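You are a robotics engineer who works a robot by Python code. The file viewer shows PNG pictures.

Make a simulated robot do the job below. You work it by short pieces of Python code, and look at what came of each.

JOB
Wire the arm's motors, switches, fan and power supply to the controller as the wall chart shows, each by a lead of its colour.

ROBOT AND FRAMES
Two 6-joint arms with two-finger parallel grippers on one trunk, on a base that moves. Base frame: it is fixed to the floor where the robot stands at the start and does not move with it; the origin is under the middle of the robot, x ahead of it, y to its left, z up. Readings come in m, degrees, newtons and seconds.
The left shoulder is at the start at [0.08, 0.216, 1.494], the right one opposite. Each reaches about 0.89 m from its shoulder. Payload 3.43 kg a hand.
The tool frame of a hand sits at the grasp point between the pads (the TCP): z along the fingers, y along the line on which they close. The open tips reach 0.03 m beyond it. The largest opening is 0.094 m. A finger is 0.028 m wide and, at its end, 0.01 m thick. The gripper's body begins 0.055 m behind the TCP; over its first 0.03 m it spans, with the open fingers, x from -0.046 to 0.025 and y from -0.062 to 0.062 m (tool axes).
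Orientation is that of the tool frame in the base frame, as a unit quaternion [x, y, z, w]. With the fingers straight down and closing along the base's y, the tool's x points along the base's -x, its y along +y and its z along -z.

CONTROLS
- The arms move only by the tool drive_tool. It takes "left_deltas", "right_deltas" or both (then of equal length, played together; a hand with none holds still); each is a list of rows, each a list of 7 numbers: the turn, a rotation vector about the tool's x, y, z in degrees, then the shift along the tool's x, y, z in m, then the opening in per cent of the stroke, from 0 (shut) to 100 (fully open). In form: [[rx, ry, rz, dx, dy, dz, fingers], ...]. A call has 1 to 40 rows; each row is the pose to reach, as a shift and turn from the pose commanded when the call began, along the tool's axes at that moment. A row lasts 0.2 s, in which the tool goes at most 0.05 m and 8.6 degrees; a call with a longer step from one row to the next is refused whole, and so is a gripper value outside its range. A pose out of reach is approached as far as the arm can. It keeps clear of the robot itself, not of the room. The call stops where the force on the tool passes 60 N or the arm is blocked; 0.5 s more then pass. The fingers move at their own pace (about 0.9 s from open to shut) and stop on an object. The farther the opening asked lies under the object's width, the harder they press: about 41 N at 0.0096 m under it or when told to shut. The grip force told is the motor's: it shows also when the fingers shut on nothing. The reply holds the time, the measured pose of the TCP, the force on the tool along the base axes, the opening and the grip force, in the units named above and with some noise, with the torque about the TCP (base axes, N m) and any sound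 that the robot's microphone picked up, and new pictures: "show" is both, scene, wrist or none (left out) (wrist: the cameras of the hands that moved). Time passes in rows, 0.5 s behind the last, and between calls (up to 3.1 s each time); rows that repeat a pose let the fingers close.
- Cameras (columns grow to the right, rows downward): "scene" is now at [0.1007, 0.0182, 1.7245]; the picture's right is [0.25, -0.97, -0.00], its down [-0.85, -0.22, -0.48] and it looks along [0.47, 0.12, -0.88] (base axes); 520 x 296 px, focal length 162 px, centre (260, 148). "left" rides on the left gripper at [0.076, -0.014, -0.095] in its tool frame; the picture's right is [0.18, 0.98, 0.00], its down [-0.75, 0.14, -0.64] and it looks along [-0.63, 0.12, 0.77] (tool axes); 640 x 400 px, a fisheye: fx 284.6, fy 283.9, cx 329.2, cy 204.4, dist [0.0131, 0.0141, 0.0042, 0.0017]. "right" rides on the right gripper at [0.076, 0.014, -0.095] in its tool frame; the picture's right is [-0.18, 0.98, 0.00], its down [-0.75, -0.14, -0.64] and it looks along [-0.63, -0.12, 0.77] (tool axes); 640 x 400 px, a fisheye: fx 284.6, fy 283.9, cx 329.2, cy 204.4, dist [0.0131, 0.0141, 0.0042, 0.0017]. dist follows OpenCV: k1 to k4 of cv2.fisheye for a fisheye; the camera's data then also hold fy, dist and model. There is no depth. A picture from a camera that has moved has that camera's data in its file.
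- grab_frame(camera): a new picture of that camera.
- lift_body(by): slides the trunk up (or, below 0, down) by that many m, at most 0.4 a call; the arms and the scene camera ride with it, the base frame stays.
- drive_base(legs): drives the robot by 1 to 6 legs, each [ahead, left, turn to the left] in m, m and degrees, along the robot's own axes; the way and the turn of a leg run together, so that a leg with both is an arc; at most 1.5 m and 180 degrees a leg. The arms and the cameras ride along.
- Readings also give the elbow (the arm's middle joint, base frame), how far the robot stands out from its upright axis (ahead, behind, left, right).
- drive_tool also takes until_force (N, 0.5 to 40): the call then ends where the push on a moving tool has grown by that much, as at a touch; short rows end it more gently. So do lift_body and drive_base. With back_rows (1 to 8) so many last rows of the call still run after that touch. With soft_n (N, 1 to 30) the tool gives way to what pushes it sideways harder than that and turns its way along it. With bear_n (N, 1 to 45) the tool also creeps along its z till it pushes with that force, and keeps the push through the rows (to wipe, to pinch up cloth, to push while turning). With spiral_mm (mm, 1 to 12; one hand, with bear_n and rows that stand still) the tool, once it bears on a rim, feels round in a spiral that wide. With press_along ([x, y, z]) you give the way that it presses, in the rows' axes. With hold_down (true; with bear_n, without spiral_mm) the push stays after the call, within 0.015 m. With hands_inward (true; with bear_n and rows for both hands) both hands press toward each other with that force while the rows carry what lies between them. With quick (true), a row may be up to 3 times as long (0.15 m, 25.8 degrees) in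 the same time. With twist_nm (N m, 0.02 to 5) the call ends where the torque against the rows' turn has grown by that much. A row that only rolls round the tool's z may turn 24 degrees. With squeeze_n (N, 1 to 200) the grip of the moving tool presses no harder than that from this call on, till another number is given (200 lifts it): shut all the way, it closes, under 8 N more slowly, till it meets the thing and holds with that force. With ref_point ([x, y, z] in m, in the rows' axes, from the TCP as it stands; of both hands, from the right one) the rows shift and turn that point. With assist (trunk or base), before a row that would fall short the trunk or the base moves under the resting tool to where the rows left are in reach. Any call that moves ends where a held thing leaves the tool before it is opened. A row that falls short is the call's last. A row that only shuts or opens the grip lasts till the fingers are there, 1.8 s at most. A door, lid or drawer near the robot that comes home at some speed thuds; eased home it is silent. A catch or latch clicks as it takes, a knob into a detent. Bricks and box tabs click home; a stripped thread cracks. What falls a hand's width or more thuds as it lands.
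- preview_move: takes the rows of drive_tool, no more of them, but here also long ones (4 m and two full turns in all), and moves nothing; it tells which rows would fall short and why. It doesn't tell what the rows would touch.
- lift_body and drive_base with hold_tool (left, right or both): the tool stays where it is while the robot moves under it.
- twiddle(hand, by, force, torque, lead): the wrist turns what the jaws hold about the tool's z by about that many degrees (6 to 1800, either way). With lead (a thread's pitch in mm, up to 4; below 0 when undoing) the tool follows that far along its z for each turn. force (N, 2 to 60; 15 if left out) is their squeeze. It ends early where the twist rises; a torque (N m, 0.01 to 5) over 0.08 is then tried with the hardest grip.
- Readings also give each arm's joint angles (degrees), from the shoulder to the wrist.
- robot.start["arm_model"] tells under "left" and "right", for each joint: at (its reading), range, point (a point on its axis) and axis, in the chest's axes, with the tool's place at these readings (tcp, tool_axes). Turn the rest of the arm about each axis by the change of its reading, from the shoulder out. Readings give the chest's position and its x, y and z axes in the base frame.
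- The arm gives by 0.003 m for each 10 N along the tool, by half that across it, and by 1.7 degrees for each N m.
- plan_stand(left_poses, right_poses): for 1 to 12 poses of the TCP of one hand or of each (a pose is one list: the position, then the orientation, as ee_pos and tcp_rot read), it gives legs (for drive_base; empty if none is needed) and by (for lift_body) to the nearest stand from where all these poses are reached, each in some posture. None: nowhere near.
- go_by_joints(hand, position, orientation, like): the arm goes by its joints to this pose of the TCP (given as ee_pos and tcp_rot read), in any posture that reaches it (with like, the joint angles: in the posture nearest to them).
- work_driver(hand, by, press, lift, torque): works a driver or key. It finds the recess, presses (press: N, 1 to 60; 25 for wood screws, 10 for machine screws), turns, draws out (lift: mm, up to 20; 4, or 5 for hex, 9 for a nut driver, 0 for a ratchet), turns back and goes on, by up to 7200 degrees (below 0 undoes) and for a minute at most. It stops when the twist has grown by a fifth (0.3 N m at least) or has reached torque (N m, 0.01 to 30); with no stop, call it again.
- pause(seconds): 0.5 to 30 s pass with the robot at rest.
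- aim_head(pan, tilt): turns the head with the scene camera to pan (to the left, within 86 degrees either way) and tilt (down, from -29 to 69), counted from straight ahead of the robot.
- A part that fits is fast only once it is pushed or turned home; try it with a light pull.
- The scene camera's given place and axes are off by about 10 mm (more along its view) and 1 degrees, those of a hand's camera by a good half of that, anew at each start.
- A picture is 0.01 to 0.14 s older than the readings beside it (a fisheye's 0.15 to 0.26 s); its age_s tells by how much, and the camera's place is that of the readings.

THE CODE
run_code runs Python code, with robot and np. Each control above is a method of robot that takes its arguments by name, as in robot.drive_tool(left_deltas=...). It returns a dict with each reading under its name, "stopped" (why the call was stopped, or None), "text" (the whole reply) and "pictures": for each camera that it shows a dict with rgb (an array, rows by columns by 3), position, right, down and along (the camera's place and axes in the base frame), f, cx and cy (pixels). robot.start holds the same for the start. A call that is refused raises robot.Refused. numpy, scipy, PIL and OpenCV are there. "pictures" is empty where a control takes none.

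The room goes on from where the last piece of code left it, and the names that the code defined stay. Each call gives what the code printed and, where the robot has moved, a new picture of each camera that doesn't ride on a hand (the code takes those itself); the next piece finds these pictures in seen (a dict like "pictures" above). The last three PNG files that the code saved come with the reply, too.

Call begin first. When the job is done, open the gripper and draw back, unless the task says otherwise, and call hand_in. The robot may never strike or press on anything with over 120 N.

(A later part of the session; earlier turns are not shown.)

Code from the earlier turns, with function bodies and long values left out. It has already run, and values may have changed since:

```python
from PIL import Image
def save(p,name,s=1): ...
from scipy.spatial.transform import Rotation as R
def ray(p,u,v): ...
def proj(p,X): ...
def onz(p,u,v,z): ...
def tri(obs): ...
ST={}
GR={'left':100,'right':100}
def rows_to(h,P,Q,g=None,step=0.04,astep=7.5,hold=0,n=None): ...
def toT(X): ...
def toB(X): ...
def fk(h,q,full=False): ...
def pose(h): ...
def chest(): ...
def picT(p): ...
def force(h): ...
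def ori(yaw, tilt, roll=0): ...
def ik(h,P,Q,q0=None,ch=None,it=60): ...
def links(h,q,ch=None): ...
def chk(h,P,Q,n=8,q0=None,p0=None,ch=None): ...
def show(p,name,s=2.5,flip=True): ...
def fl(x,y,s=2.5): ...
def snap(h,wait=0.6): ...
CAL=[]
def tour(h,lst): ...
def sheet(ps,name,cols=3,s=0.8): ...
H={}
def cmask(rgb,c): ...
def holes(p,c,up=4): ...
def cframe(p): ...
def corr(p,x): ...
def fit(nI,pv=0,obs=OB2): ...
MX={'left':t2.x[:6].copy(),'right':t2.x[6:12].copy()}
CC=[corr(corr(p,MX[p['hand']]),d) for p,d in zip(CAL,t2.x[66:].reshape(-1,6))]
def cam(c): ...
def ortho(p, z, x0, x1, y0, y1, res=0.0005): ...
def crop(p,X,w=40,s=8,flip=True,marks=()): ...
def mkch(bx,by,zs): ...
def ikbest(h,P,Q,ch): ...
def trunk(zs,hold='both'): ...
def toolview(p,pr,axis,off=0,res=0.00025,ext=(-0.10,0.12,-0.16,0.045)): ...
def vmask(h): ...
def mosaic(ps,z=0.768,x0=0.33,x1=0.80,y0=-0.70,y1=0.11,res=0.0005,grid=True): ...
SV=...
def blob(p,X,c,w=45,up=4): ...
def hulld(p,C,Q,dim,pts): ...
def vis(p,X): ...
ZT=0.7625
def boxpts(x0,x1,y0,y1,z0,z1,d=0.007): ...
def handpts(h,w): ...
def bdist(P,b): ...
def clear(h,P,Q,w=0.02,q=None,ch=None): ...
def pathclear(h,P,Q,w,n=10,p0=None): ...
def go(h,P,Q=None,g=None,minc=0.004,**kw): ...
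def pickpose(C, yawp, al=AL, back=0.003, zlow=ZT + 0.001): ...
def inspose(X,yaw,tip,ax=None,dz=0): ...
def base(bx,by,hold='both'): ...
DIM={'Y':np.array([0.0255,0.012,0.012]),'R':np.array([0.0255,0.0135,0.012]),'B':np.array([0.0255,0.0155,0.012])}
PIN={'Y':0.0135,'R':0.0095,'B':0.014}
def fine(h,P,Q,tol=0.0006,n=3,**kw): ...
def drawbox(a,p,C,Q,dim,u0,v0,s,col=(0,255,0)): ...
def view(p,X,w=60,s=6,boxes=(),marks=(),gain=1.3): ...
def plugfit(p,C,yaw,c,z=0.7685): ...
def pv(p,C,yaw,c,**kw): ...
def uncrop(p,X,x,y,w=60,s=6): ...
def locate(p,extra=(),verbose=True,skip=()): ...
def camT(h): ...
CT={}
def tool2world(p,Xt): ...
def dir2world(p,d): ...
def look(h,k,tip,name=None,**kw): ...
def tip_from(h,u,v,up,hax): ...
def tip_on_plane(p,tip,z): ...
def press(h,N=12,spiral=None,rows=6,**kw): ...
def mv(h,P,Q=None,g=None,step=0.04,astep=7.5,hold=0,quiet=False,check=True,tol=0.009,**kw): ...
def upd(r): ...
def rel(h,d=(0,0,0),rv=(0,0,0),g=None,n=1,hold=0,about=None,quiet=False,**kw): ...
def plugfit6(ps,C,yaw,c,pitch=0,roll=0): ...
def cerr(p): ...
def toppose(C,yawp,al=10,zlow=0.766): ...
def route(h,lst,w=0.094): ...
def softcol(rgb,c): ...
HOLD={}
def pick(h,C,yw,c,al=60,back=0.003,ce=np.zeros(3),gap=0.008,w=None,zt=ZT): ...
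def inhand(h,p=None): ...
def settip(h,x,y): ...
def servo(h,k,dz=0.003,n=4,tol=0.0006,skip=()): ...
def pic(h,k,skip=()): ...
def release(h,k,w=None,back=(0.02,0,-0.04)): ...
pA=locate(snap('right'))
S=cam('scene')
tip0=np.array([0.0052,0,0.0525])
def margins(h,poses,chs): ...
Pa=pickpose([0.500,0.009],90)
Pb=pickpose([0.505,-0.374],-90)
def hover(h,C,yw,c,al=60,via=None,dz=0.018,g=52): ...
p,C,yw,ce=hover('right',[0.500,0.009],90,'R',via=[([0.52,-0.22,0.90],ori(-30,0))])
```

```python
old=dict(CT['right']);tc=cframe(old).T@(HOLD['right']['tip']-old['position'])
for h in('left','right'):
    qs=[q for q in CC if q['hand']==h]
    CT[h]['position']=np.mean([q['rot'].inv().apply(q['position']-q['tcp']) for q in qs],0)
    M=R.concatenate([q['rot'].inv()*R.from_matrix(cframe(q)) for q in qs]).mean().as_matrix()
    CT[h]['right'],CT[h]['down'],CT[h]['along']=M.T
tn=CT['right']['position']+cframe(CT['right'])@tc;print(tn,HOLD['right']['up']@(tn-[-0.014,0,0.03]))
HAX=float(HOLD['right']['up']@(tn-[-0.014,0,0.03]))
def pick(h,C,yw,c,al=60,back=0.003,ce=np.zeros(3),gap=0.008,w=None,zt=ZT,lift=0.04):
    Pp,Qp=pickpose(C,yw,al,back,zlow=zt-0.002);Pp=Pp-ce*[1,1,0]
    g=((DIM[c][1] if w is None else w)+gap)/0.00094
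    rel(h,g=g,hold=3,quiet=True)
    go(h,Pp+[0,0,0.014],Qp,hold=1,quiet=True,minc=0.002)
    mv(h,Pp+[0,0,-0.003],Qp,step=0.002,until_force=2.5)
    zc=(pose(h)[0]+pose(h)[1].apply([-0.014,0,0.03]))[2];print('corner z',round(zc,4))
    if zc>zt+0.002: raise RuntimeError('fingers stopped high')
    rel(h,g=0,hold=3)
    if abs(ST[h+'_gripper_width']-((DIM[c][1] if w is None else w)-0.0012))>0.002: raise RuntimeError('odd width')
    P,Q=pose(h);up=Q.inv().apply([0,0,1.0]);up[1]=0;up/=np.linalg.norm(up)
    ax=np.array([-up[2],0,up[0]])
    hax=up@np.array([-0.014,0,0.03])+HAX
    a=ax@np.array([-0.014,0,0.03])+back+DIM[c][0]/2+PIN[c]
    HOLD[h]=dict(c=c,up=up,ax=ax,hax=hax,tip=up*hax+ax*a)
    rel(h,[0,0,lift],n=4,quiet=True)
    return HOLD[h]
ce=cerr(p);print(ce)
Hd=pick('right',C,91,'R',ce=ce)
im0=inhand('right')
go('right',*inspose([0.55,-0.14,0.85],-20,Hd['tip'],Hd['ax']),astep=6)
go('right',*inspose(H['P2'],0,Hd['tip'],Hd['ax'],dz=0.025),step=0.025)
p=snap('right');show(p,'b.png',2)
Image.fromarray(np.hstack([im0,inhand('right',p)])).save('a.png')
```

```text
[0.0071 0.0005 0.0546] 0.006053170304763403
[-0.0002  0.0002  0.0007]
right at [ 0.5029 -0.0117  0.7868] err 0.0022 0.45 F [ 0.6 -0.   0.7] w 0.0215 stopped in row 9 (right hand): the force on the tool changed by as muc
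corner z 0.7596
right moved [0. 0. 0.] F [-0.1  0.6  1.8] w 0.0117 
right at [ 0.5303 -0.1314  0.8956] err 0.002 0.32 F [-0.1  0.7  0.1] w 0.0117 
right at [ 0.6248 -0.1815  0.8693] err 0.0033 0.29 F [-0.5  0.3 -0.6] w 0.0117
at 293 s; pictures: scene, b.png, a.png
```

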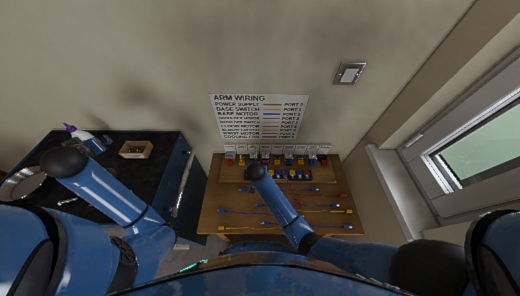

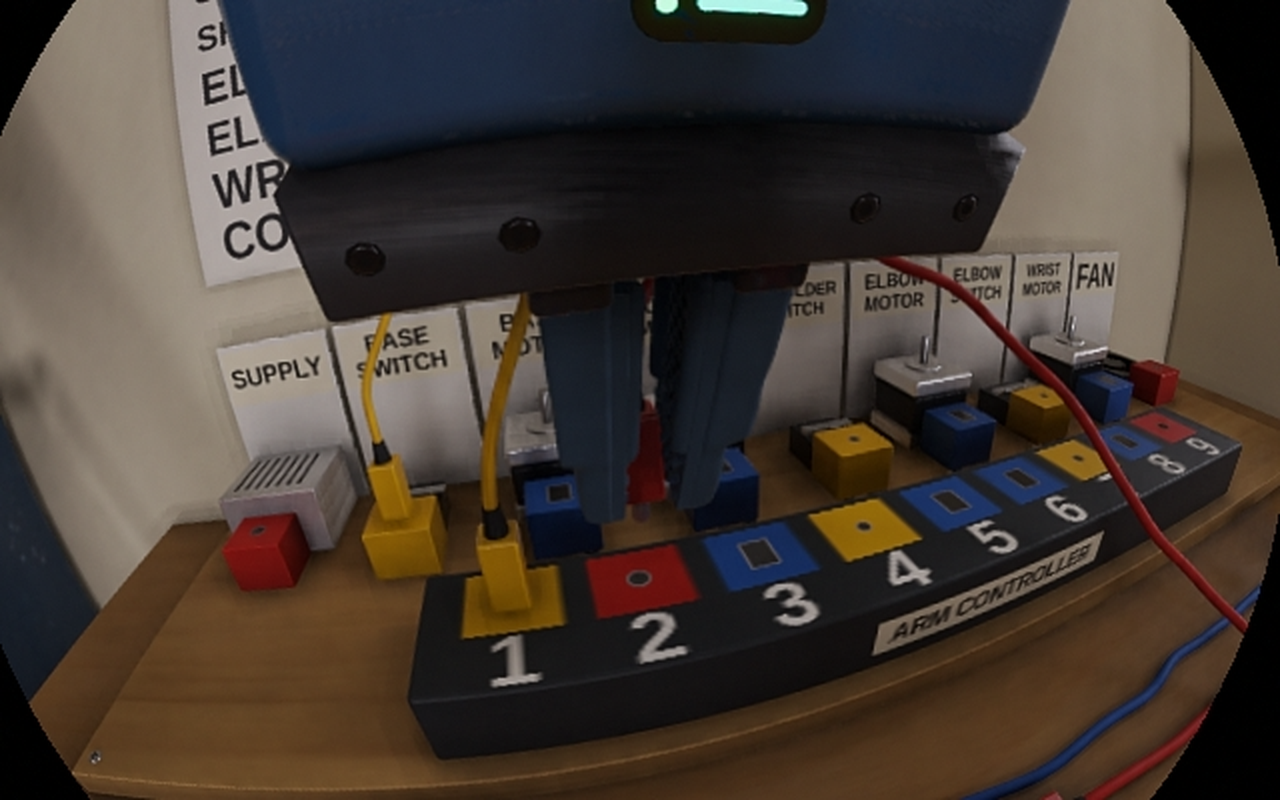

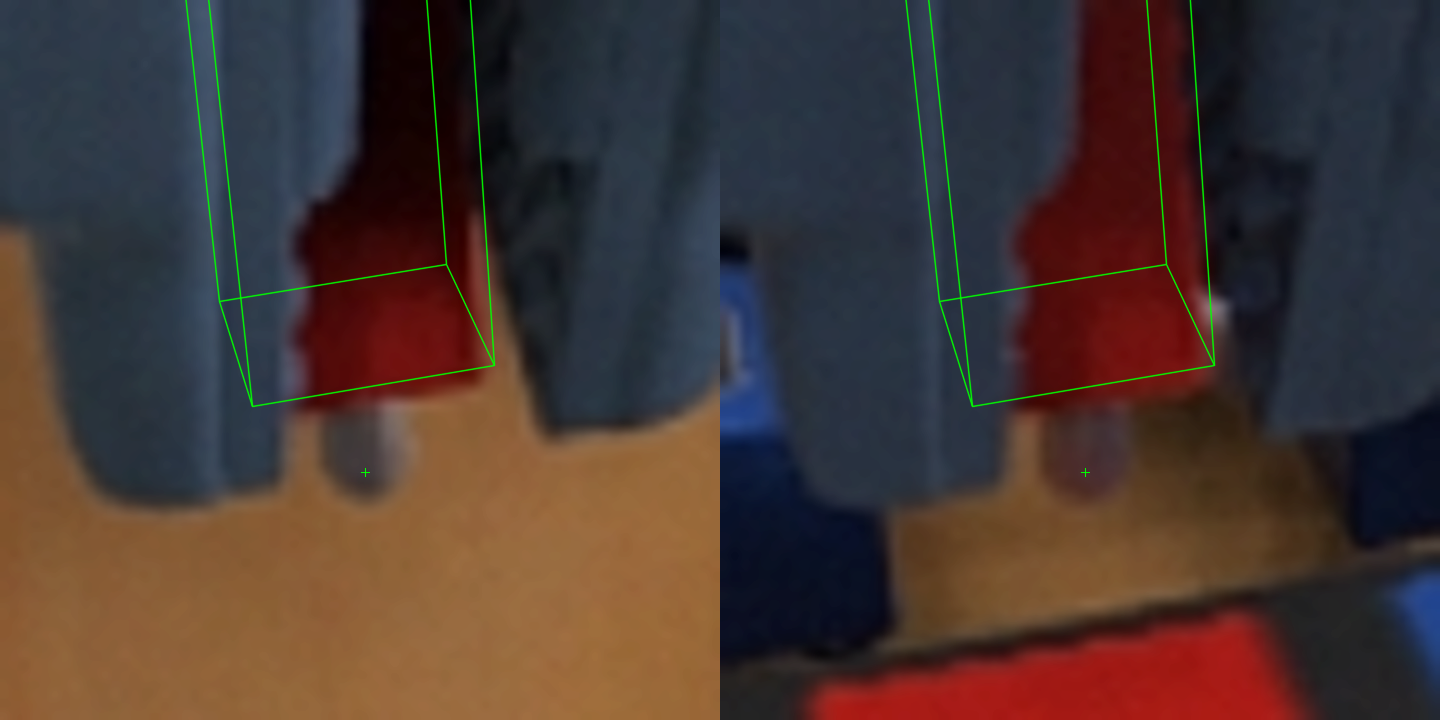

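```python
DIM['R']=np.array([0.0255,0.013,0.0125])
def insert(h,k,N=12,spiral=3,down=0.010,skip=()):
    p,e=servo(h,k,skip=skip)
    im0,e=pic(h,k,skip)
    r1=rel(h,[0,0,-down],n=7,until_force=5)
    im1,e=pic(h,k,skip)
    ims=[im0,im1];ok='snap' in r1['text']
    if e[2]<-0.0008 or np.hypot(*e[:2])<0.002:
        r=press(h,N,spiral=spiral);ok|='snap' in r['text']
        im2,e=pic(h,k,skip);ims.append(im2)
    Image.fromarray(np.hstack(ims)).save('a.png');print('SNAP' if ok else 'no snap')
    return ok,e
def press(h,N=12,spiral=None,rows=6,**kw):
    p,q=pose(h);d=q.inv().apply([0,0,-1.0])
    if spiral: kw['spiral_mm']=spiral
    r=upd(robot.drive_tool(**{h+'_deltas':[[0,0,0,0,0,0,GR[h]]]*rows},bear_n=N,press_along=list(map(float,d)),**kw))
    print('press moved',((pose(h)[0]-p)*1000).round(1),'F',force(h).round(1),'w',ST[h+'_gripper_width'],(r['stopped'] or '')[:90])
    return r
Hd['hax']+=0.0003;settip('right',367,497)
ok,e=insert('right','P2',down=0.008)
if ok:
    release('right','P2')
    go('right',[0.52,-0.20,0.90],ori(0,20),g=100)
    pA=locate(snap('right'));show(pA,'b.png',2)
```

```text
tip [0.0049 0.0001 0.05  ]
locate ['P4', 'D5', 'P7', 'D1', 'P2', 'P3', 'D3', 'P5', 'P6', 'D6', 'P8'] shift [-1.2 -1.  -0.2] rot [ 0.08 -0.03  0.01] res 0.39
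  tip-hole [-0.7 -2.1 21.8]
  tip-hole [-1.5  1.3  7.3]
  tip-hole [ 0.  -0.4  2.8]
tip-hole [ 0.  -0.4  2.8]
right moved [-1.8  0.3 -6.4] F [-0.5  0.4  1.3] w 0.0117 stopped in row 7 (right hand): the force on the tool changed by as muc
tip-hole [-0.2  0.1 -2.6]
   >> heard: snap
press moved [-1.4  0.3 -7.3] F [-1.6 -0.2  1. ] w 0.0115 stopped in row 6 (right hand): it sank and bears again, or is held from two sides; the com
tip-hole [ 0.3 -0.1 -9.6]
SNAP
right moved [ 0.8  0.8 -0.7] F [ 0.1 -0.2  0.3] w 0.0205 
right moved [-36.8  -0.6  23.5] F [-0.1  0.8  0.2] w 0.0205 
right at [ 0.5175 -0.1988  0.8974] err 0.0038 0.47 F [0.8 0.1 0.7] w 0.0934 
locate ['P3'] shift [-0.   0.4 -0.2] rot [0.02 0.04 0.  ] res 0.01
at 309 s; pictures: scene, a.png, b.png
```

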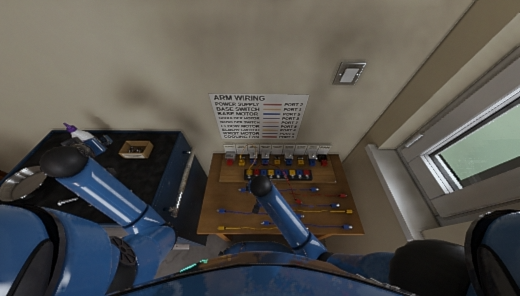

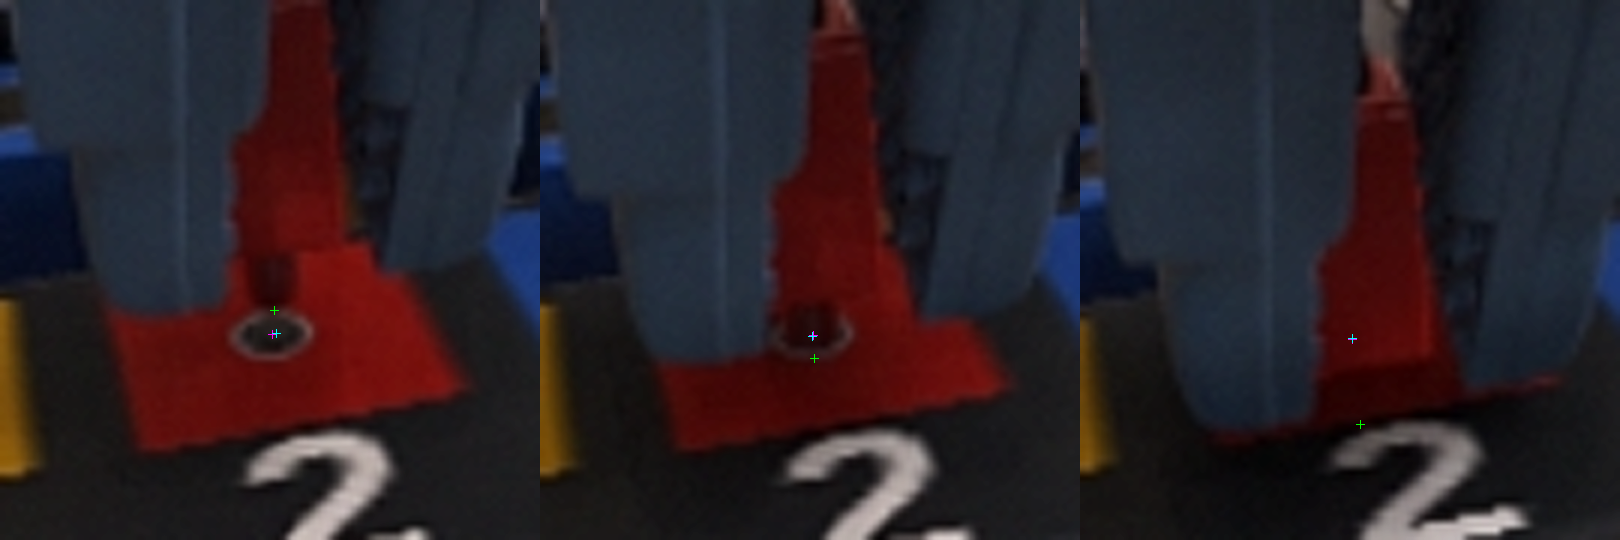

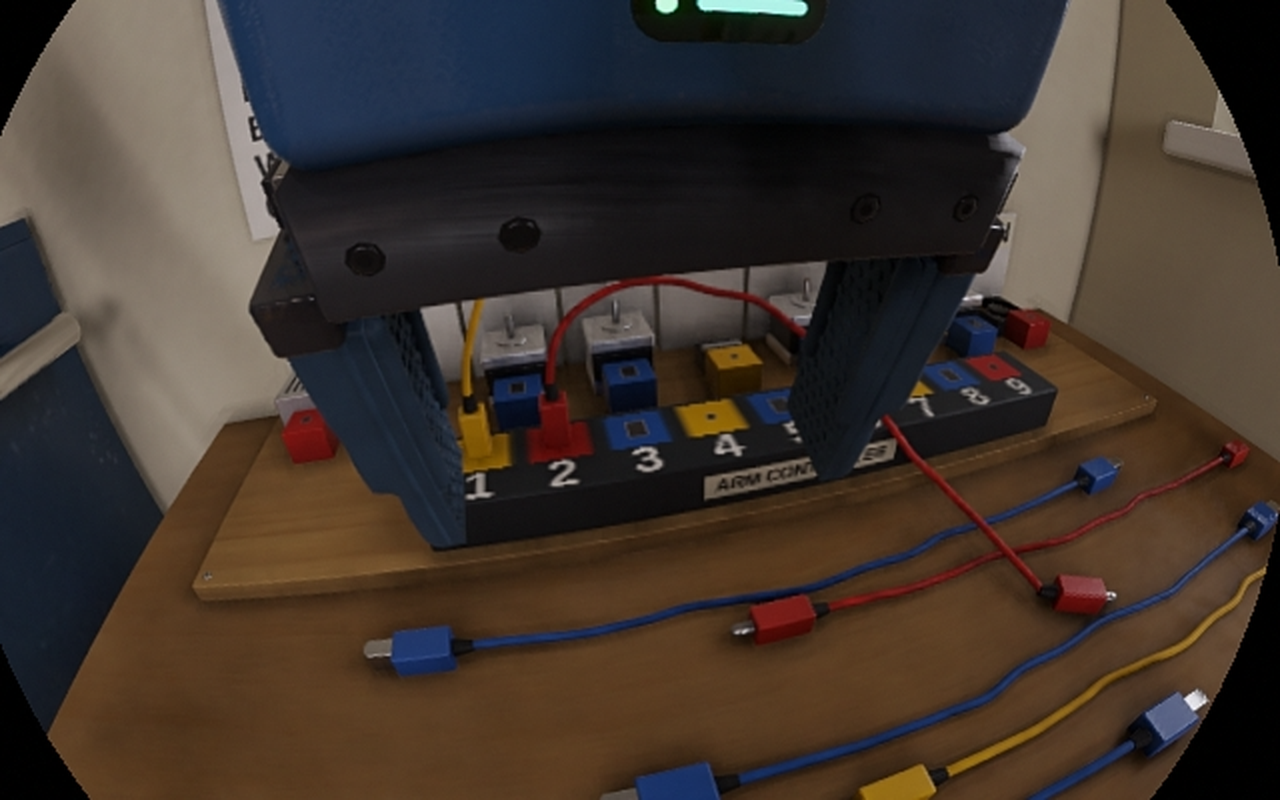

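```python
X=onz(pA,*fl(1080,594,2),0.7685);C,yw=plugfit(pA,X,-110,'R')
trunk(1.41)
margins('right',[pickpose(C,yw),pickpose(C,yw,55)],[tuple(chest()[0])])
print(clear('right',*pickpose(C,yw)))
p,C,yw,ce=hover('right',C,yw,'R',via=[([0.51,-0.33,0.88],ori(35,-10))])
show(p,'b.png',2)
```

```text
plug [ 0.4978 -0.402   0.7685] -118.6 res 0.41
trunk None [ 0.1207 -0.2     1.4075] [0.5406 0.3824 1.1664] [ 0.5184 -0.1992  0.8979]
(np.float64(0.12070107863699178), np.float64(-0.19996902164051994), np.float64(1.4075)) [6, 4]
[(0.001, 'finger', 'table'), (0.0168, 'body', 'table'), (0.0272, 'wrist', 'ctrl'), (0.1201, 'cam', 'ctrl')]
Traceback (most recent call last):
  File "code52", line 6, in <module>
    p,C,yw,ce=hover('right',C,yw,'R',via=[([0.51,-0.33,0.88],ori(35,-10))])
              ~~~~~^^^^^^^^^^^^^^^^^^^^^^^^^^^^^^^^^^^^^^^^^^^^^^^^^^^^^^^^
  File "code48", line 11, in hover
    go(h,Pp+[0,0,0.05],Qp,g=g,quiet=True)
    ~~^^^^^^^^^^^^^^^^^^^^^^^^^^^^^^^^^^^
  File "code24", line 43, in go
    return mv(h,P,Q,g,**kw)
  File "code35", line 7, in mv
    if e>0.002 or m<0.5: raise RuntimeError(f'{h} unreachable {qq.round(0)} e={e:.4f} margin={m:.1f}')
                         ^^^^^^^^^^^^^^^^^^^^^^^^^^^^^^^^^^^^^^^^^^^^^^^^^^^^^^^^^^^^^^^^^^^^^^^^^^^^^
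RuntimeError: right unreachable [ -26.   17.    0.   55.  -36. -121.  -40.] e=0.0000 margin=-7.2
at 312 s; pictures: scene
```

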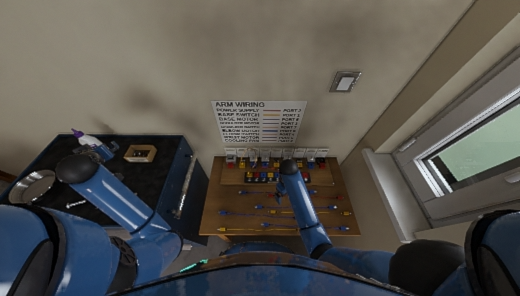

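```python
go('right',[0.51,-0.385,0.845],ori(61,-20))
p=locate(snap('right'));C,yw=plugfit(p,C,yw,'R');show(p,'b.png',2)
Image.fromarray(mosaic([p],x0=0.42,x1=0.60,y0=-0.50,y1=-0.30,res=0.00025)).save('a.png')
Pp,Qp=pickpose(C,yw)
margins('right',[(Pp,Qp),(Pp+[0,0,0.04],Qp)],[(0.12,-0.2,1.45),(0.12,-0.2,1.49),(0.12,-0.12,1.45),(0.06,-0.2,1.41),(0.16,-0.2,1.49),(0.12,-0.12,1.49)])
```

```text
right at [ 0.5085 -0.3859  0.8453] err 0.0017 0.4 F [-0.5 -0.3  0.4] w 0.0934 
locate ['D7', 'P9', 'D8'] shift [-0.3  0.2  0.8] rot [-0.    0.02 -0.21] res 0.17
plug [ 0.4987 -0.4034  0.7685] -120.3 res 0.28
(0.12, -0.2, 1.45) [-52, 8]
(0.12, -0.2, 1.49) [-55, -52]
(0.12, -0.12, 1.45) [-50, 8]
(0.06, -0.2, 1.41) [-53, -50]
(0.16, -0.2, 1.49) [-53, -50]
(0.12, -0.12, 1.49) [-54, -50]
at 314 s; pictures: scene, b.png, a.png
```

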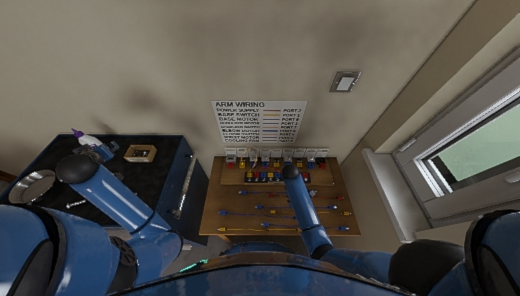

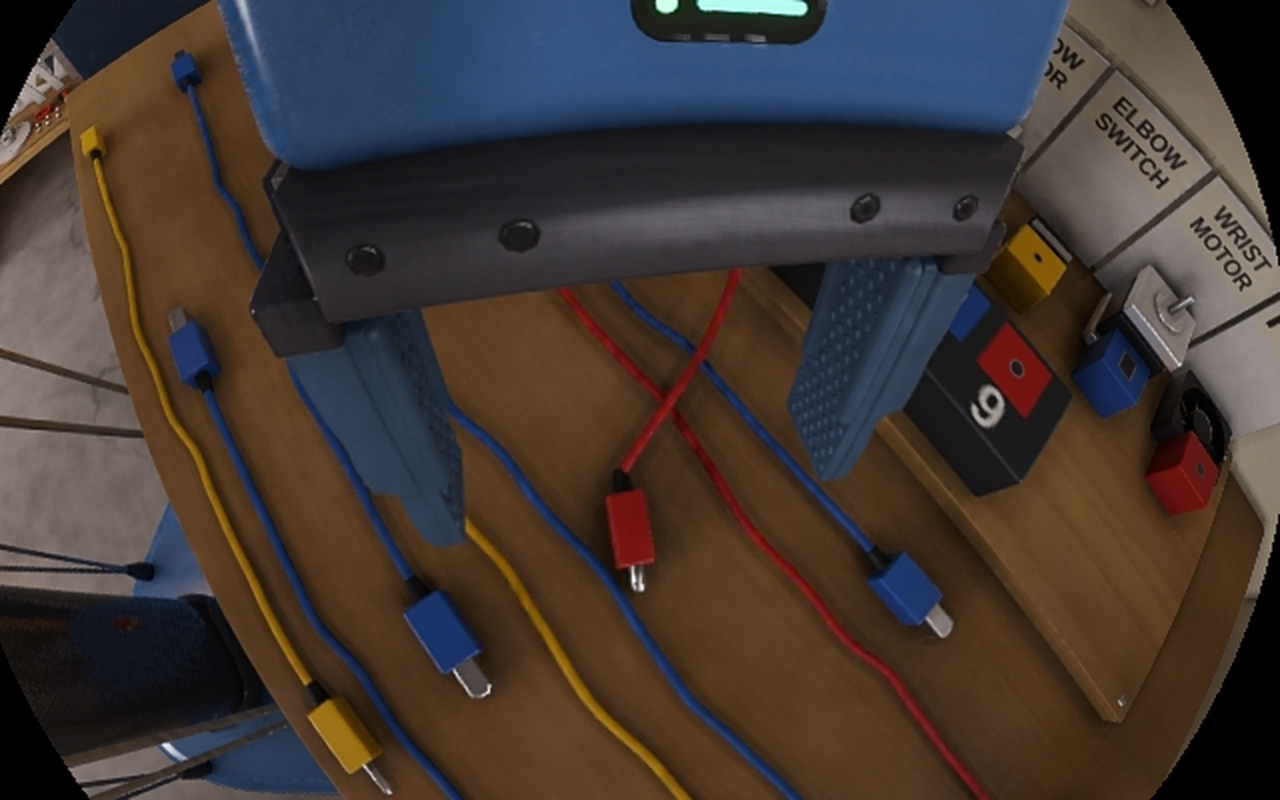

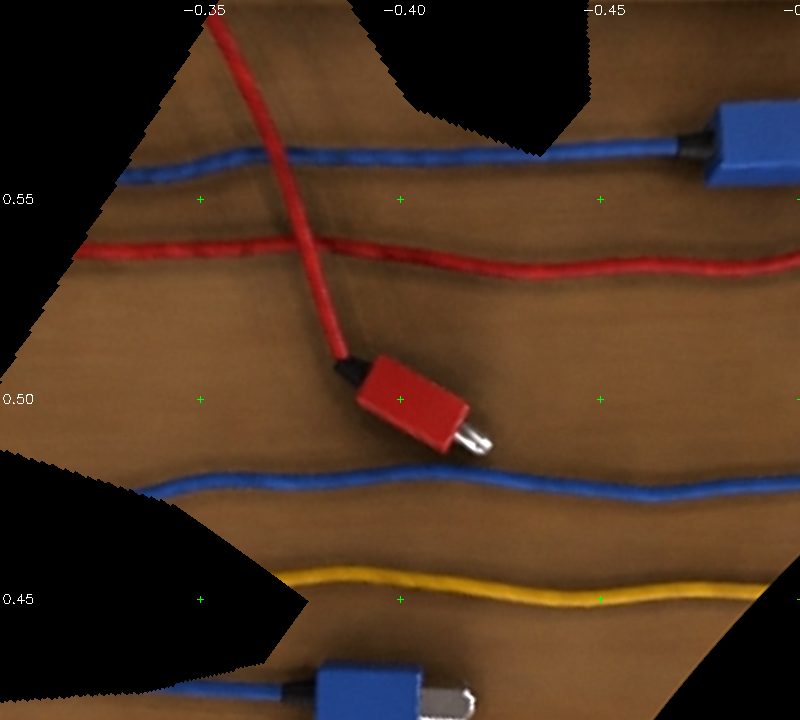

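```python
def toppick(h,C,yw,c,ce=np.zeros(3),zlow=0.766,al=5,gap=0.007,w=None,fwd=0.0):
    a=np.array([np.cos(np.radians(yw)),np.sin(np.radians(yw)),0])
    Pp,Qp=toppose(np.array(C)+a*fwd,yw,al,zlow);Pp=Pp-ce*[1,1,0];w=DIM[c][1] if w is None else w
    rel(h,g=(w+gap)/0.00094,hold=3,quiet=True)
    go(h,Pp+[0,0,0.03],Qp,quiet=True)
    go(h,Pp+[0,0,0.013],Qp,hold=1,quiet=True,minc=0.001)
    mv(h,Pp+[0,0,-0.001],Qp,step=0.003,until_force=2.5)
    dz=pose(h)[0][2]-Pp[2];print('dz',round(dz,4))
    if dz>0.004: raise RuntimeError('fingers stopped high')
    rel(h,g=0,hold=3)
    if abs(ST[h+'_gripper_width']-(w-0.0012))>0.002: raise RuntimeError('odd width')
    HOLD[h]=dict(c=c,zg=pose(h)[0][2],al=al)
    rel(h,[0,0,0.05],n=4,quiet=True)
def putdown(h,XY,yw,g=42):
    Hd=HOLD[h];Q=ori(yw+180,-Hd['al']);P=np.r_[XY,0]-Q.apply([0,0,0.03]);P[2]=Hd['zg']
    go(h,P+[0,0,0.03],Q,step=0.03,quiet=True);mv(h,P+[0,0,0.008],Q,step=0.01,quiet=True)
    rel(h,[0,0,-0.013],n=6,until_force=2.5);print('down',round(pose(h)[0][2]-P[2],4))
    rel(h,g=g,hold=3,quiet=True);rel(h,[0,0,0.018],n=2,quiet=True)
def rehover(h,XY,yw,c,al=60):
    Pp,Qp=pickpose(XY,yw,al,zlow=0.7612)
    go(h,Pp+[0,0,0.02],Qp,astep=6,g=52,quiet=True)
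    p=locate(snap(h));C,yw=plugfit(p,np.r_[XY,0.7685],yw,c);ce=cerr(p);print('ce',ce)
    Image.fromarray(pv(p,C,yw,c,w=70,s=6)).save('a.png')
    return p,C,yw,ce
toppick('right',C,yw,'R',cerr(p))
trunk(1.37)
for P,Q in [([0.50,-0.30,0.85],ori(35,0)),([0.49,-0.17,0.85],ori(0,5)),([0.51,-0.06,0.85],ori(-45,0))]:
    go('right',P,Q,step=0.03,quiet=True)
putdown('right',[0.53,0.01],90)
p,C,yw,ce=rehover('right',[0.53,0.01],90,'R');show(p,'b.png',2)
```

```text
right at [ 0.4989 -0.3998  0.7964] err 0.0011 0.29 F [-0.4 -0.  -0.1] w 0.0202 
dz -0.0007
right moved [ 0.1  0.1 -0.5] F [ 0.2 -0.2 -1. ] w 0.0115 
trunk None [ 0.1215 -0.2014  1.3751] [0.5411 0.3813 1.1671] [ 0.499  -0.3997  0.8463]
right moved [-1.6 -0.5 -6.2] F [-0.6 -0.4  0.6] w 0.0115 stopped in row 5 (right hand): the force on the tool changed by as muc
down 0.0011
locate ['D1'] shift [ 0.2 -1.4 -0.2] rot [-0.06  0.04  0.1 ] res 0.02
plug [0.531  0.0079 0.7685] 89.3 res 0.53
ce [ 0.0005  0.0001 -0.0012]
at 337 s; pictures: scene, a.png, b.png
```

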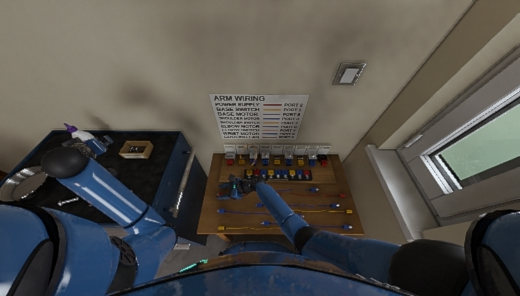

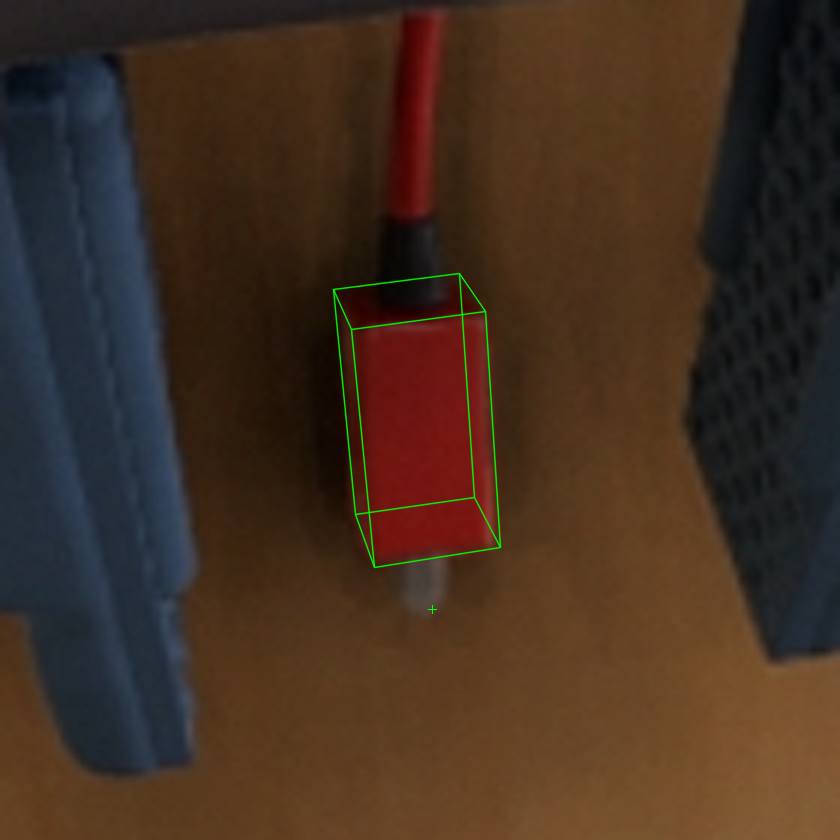

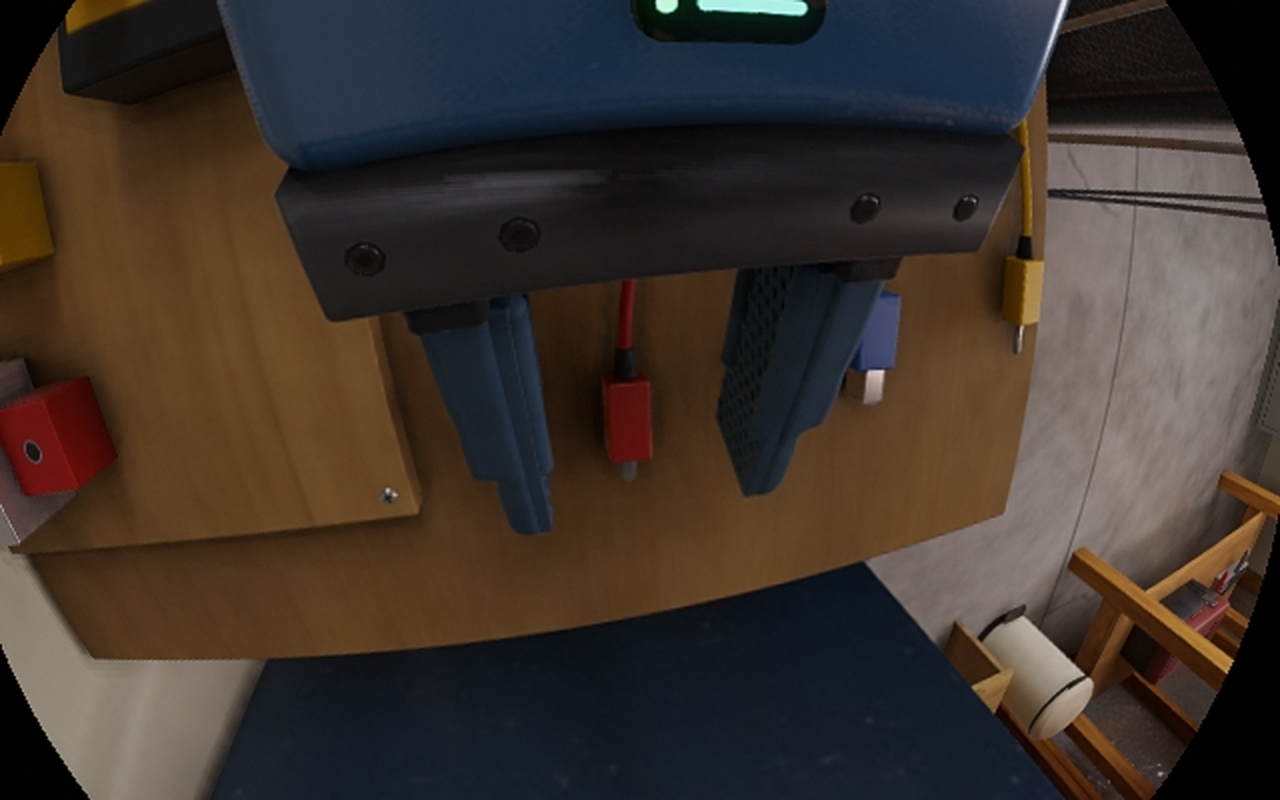

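```python
Hd=pick('right',C,yw,'R',ce=ce);Hd['hax']+=0.0003
im0=inhand('right')
go('right',*inspose([0.60,-0.03,0.85],-15,Hd['tip'],Hd['ax']),astep=6)
go('right',*inspose(H['D1'],0,Hd['tip'],Hd['ax'],dz=0.028),step=0.025)
p=snap('right');show(p,'b.png',2)
Image.fromarray(np.hstack([im0,inhand('right',p)])).save('a.png')
```

```text
right at [ 0.5297 -0.0148  0.7871] err 0.0026 0.26 F [0.4 0.5 1.3] w 0.0207 stopped in row 8 (right hand): the force on the tool changed by as muc
corner z 0.7599
right moved [ 0.  -0.1  0. ] F [-0.  -0.4  1.7] w 0.0119 
right at [ 0.5789 -0.0246  0.8935] err 0.0009 0.38 F [-0.7 -0.4 -0.8] w 0.0119 
right at [ 0.6952 -0.0201  0.8704] err 0.002 0.55 F [ 0.9  0.4 -0.4] w 0.0119
at 351 s; pictures: scene, b.png, a.png
```

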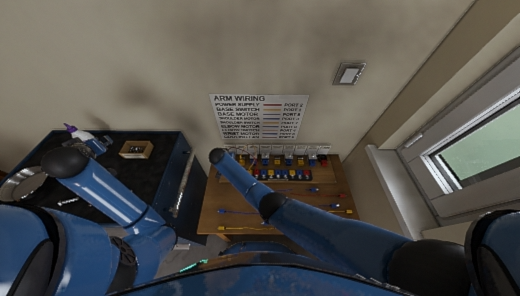

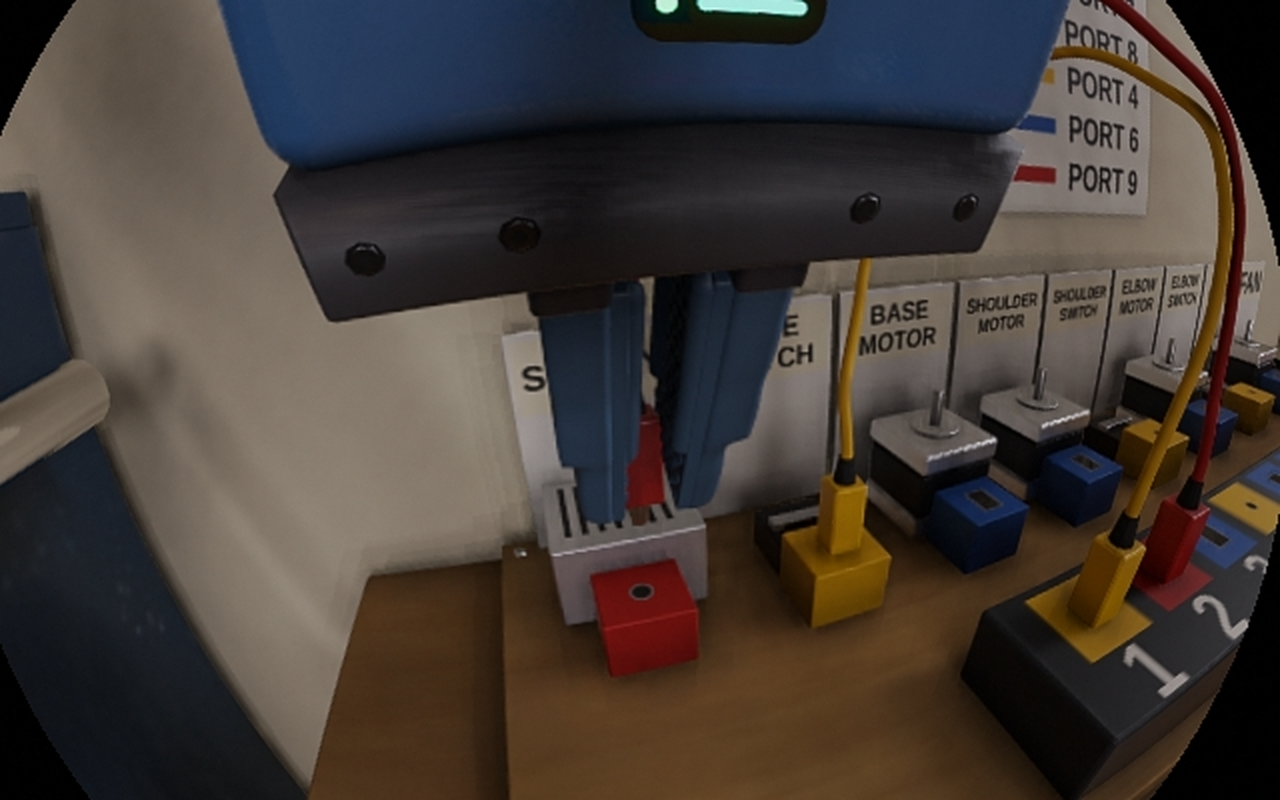

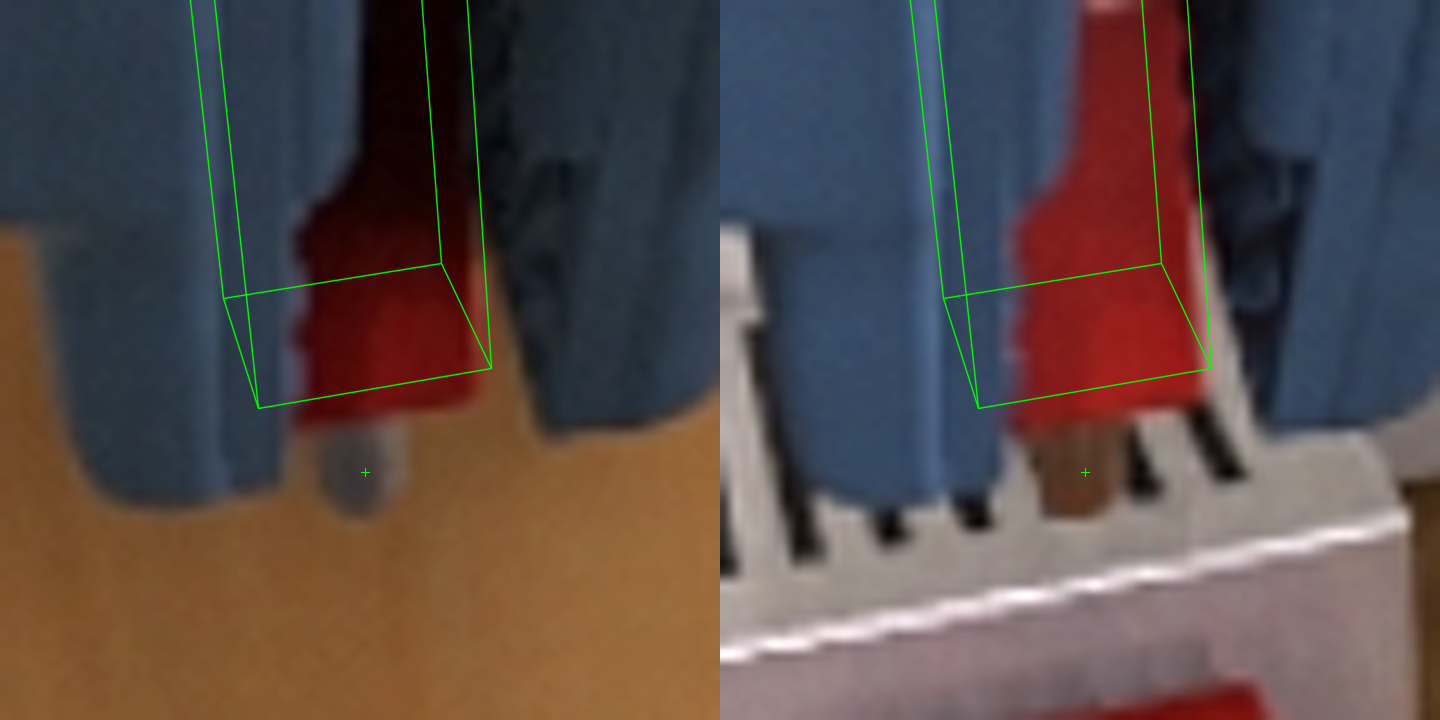

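```python
settip('right',361,513)
ok,e=insert('right','D1',down=0.008)
if ok:
    release('right','D1')
    go('right',[0.55,-0.03,0.90],ori(0,25))
    go('right',[0.52,-0.25,0.93],ori(0,25),g=100)
    pA=locate(snap('right'));show(pA,'b.png',2)
```

```text
tip [0.0055 0.0005 0.0509]
locate ['P4', 'D1', 'D3', 'D4'] shift [-0.8 -1.5 -0.3] rot [ 0.01 -0.06 -0.02] res 0.12
  tip-hole [-1.1 -1.5 26.9]
  tip-hole [-1.1 -0.5  5.2]
  tip-hole [-0.3  0.1  1. ]
tip-hole [ 0.9 -0.6  2. ]
right moved [-0.4  0.5 -4.5] F [ 1.2 -1.1  1.3] w 0.0119 stopped in row 7 (right hand): the force on the tool changed by as muc
tip-hole [ 0.5  0.1 -3.6]
   >> heard: snap
press moved [-0.6  0.8 -7.4] F [-1.1  0.   0.8] w 0.0116 stopped in row 6 (right hand): it sank and bears again, or is held from two sides; the com
tip-hole [ 0.5  0.2 -9.8]
SNAP
right moved [ 1.2  0.2 -2. ] F [-0.1  0.1 -0.3] w 0.0206 
right moved [-39.6  -0.8  24.4] F [0.4 0.6 0. ] w 0.0206 
right at [ 0.5489 -0.0281  0.9014] err 0.0026 0.41 F [-0.2  0.3 -0.9] w 0.0206 
right at [ 0.5228 -0.25    0.9294] err 0.0029 0.5 F [ 0.7 -0.6  0.1] w 0.0937 
locate ['P4', 'P3', 'P5', 'P6'] shift [-0.3 -0.4 -0.3] rot [ 0.05 -0.07  0.07] res 0.08
at 369 s; pictures: scene, a.png, b.png
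```

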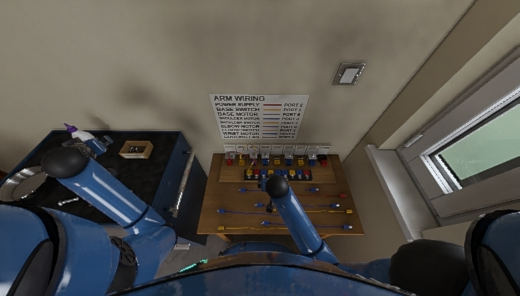

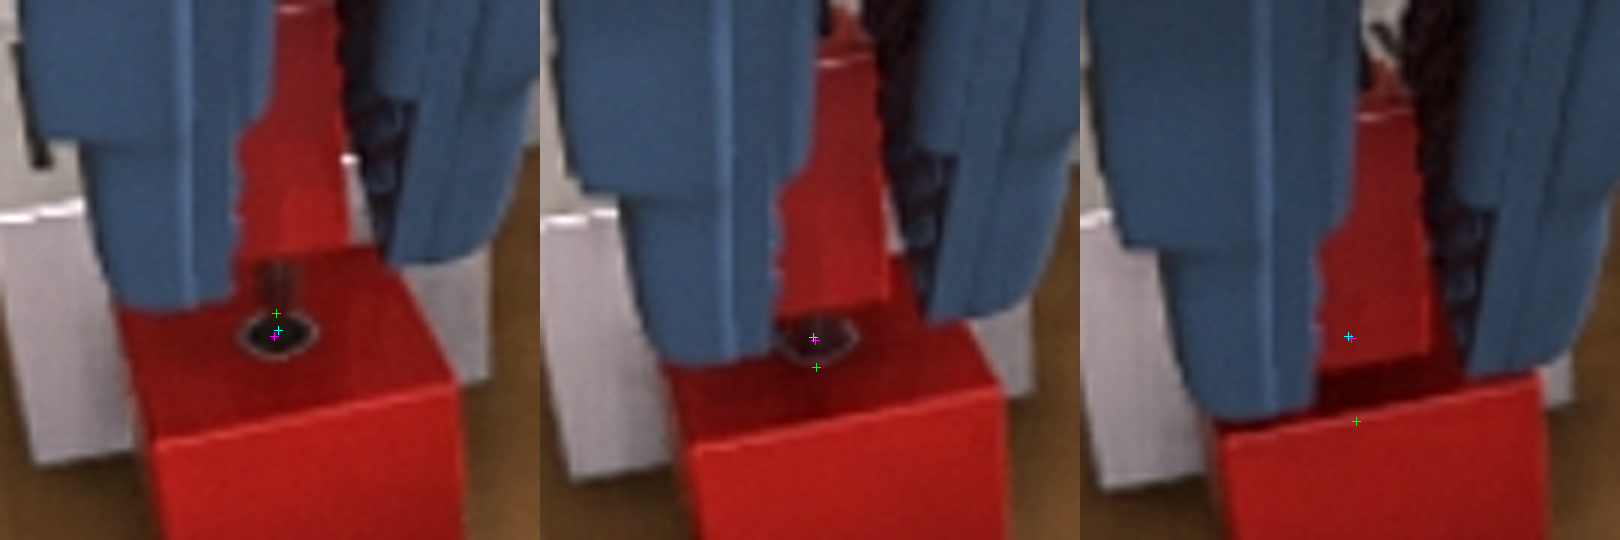

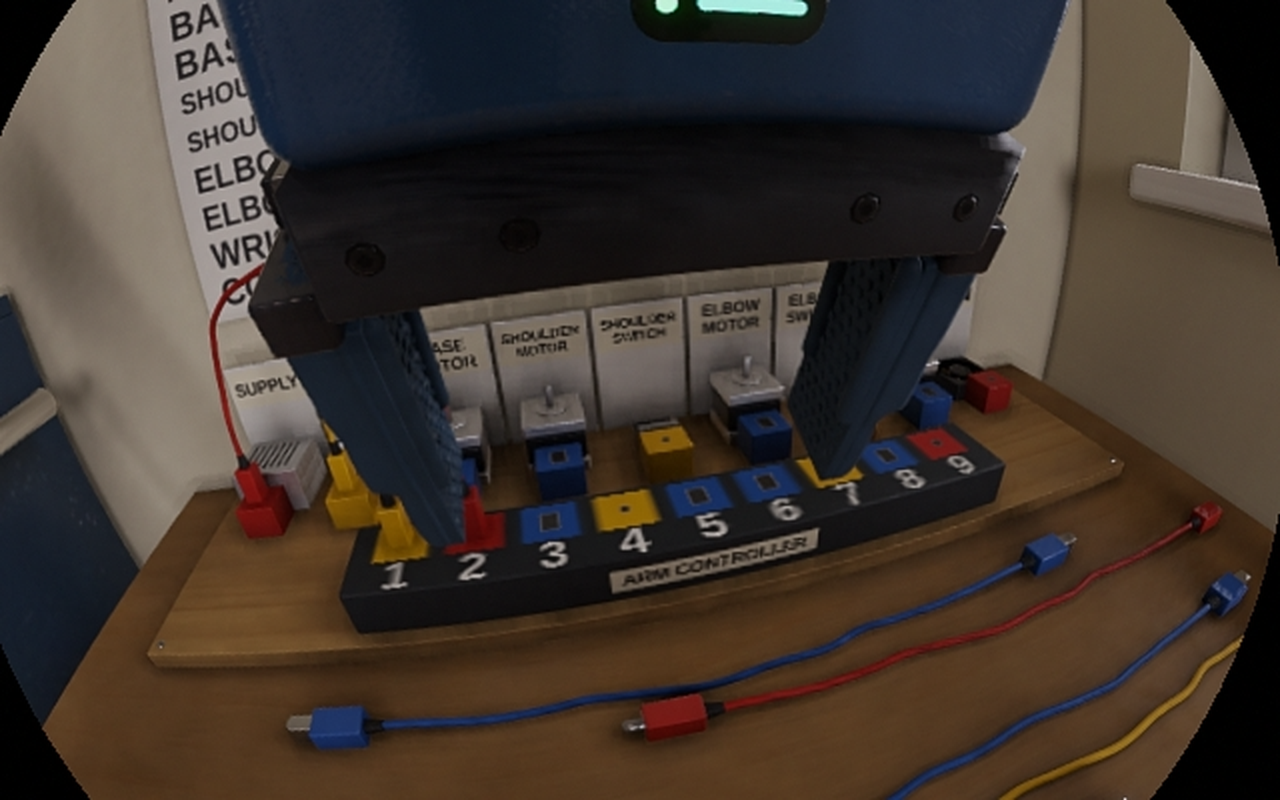

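```python
r=upd(robot.aim_head(pan=70,tilt=35));save(r['pictures']['scene'],'a.png',2);upd(robot.aim_head(pan=0,tilt=55))
Pp,Qp=pickpose([0.564,-0.491],-82,64,0.0085);axb=np.array([np.cos(np.radians(64)),0,np.sin(np.radians(64))]);tipb=Qp.inv().apply(np.array([0.564,-0.491-0.027,0.7685])-Pp);tipb[1]=0
print(tipb,clear('right',Pp,Qp,0.024))
seq=[(Pp,Qp),(Pp+[0,0,0.045],Qp),inspose([0.56,-0.40,0.82],90,tipb,axb),inspose([0.62,-0.25,0.85],90,tipb,axb),inspose(H['D3'],90,tipb,axb,dz=0.03),inspose(H['D3'],90,tipb,axb,dz=-0.014)]
print(clear('right',*seq[-1],0.0145),clear('right',*inspose(H['D3'],90,tipb,axb,dz=-0.007),0.0145))
margins('right',seq,[(0.12,-0.2,1.37),(0.12,-0.2,1.41),(0.12,-0.12,1.37),(0.12,-0.12,1.41),(0.16,-0.12,1.41),(0.12,-0.05,1.37)])
```

```text
[0.0059 0.     0.0595] [(0.001, 'finger', 'table'), (0.0089, 'body', 'ctrl'), (0.041, 'wrist', 'ctrl'), (0.1015, 'cam', 'ctrl')]
[(-0.0028, 'finger', 'M3'), (0.0155, 'body', 'cards'), (0.0352, 'wrist', 'wall'), (0.0633, 'cam', 'cards')] [(0.0005, 'finger', 'M3'), (0.0182, 'body', 'cards'), (0.0352, 'wrist', 'wall'), (0.064, 'cam', 'cards')]
(0.12, -0.2, 1.37) [20, 16, 4, 11, 27, 35]
(0.12, -0.2, 1.41) [25, 20, 10, 17, 34, 38]
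(0.12, -0.12, 1.37) [31, 27, 0, 6, 22, 29]
(0.12, -0.12, 1.41) [34, 30, 7, 12, 29, 37]
(0.16, -0.12, 1.41) [33, 29, 4, 11, 25, 33]
(0.12, -0.05, 1.37) [41, 37, -1, 3, 18, 25]
at 373 s; pictures: scene, a.png
```

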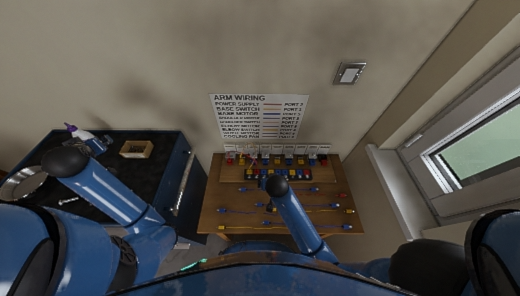

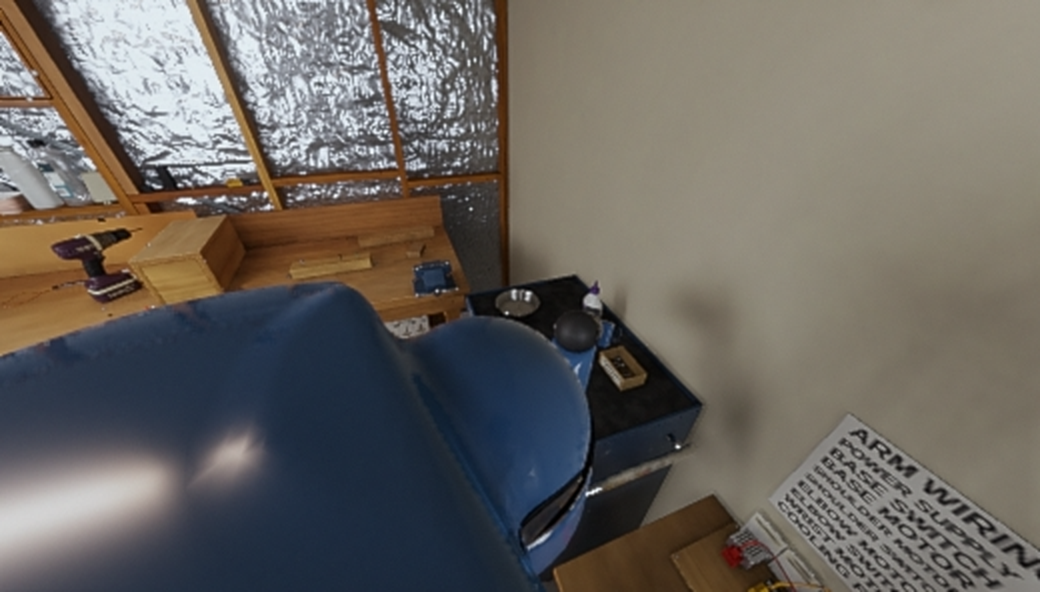

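```python
trunk(1.41)
go('right',[0.53,-0.42,0.88],ori(50,-10),quiet=True)
Pp,Qp=pickpose([0.560,-0.491],-82,64,0.0085)
go('right',Pp+[0,0,0.045],Qp,g=52,quiet=True)
go('right',Pp+[0,0,0.025],Qp,quiet=True)
p=locate(snap('right'));C,yw=plugfit(p,[0.564,-0.491],-89,'B');ce=cerr(p);print(ce)
Image.fromarray(pv(p,C,yw,'B',w=70,s=6)).save('a.png');show(p,'b.png',2)
```

```text
trunk None [ 0.1206 -0.201   1.4081] [0.5406 0.3815 1.1654] [ 0.5219 -0.25    0.9278]
locate ['D7', 'P9', 'D9', 'D6', 'D8'] shift [ 0.3  0.6 -0.6] rot [-0.11 -0.21 -0.04] res 0.15
plug [ 0.5642 -0.4888  0.7685] -87.2 res 0.61
[ 0.0012 -0.0003  0.0012]
at 380 s; pictures: scene, a.png, b.png
```

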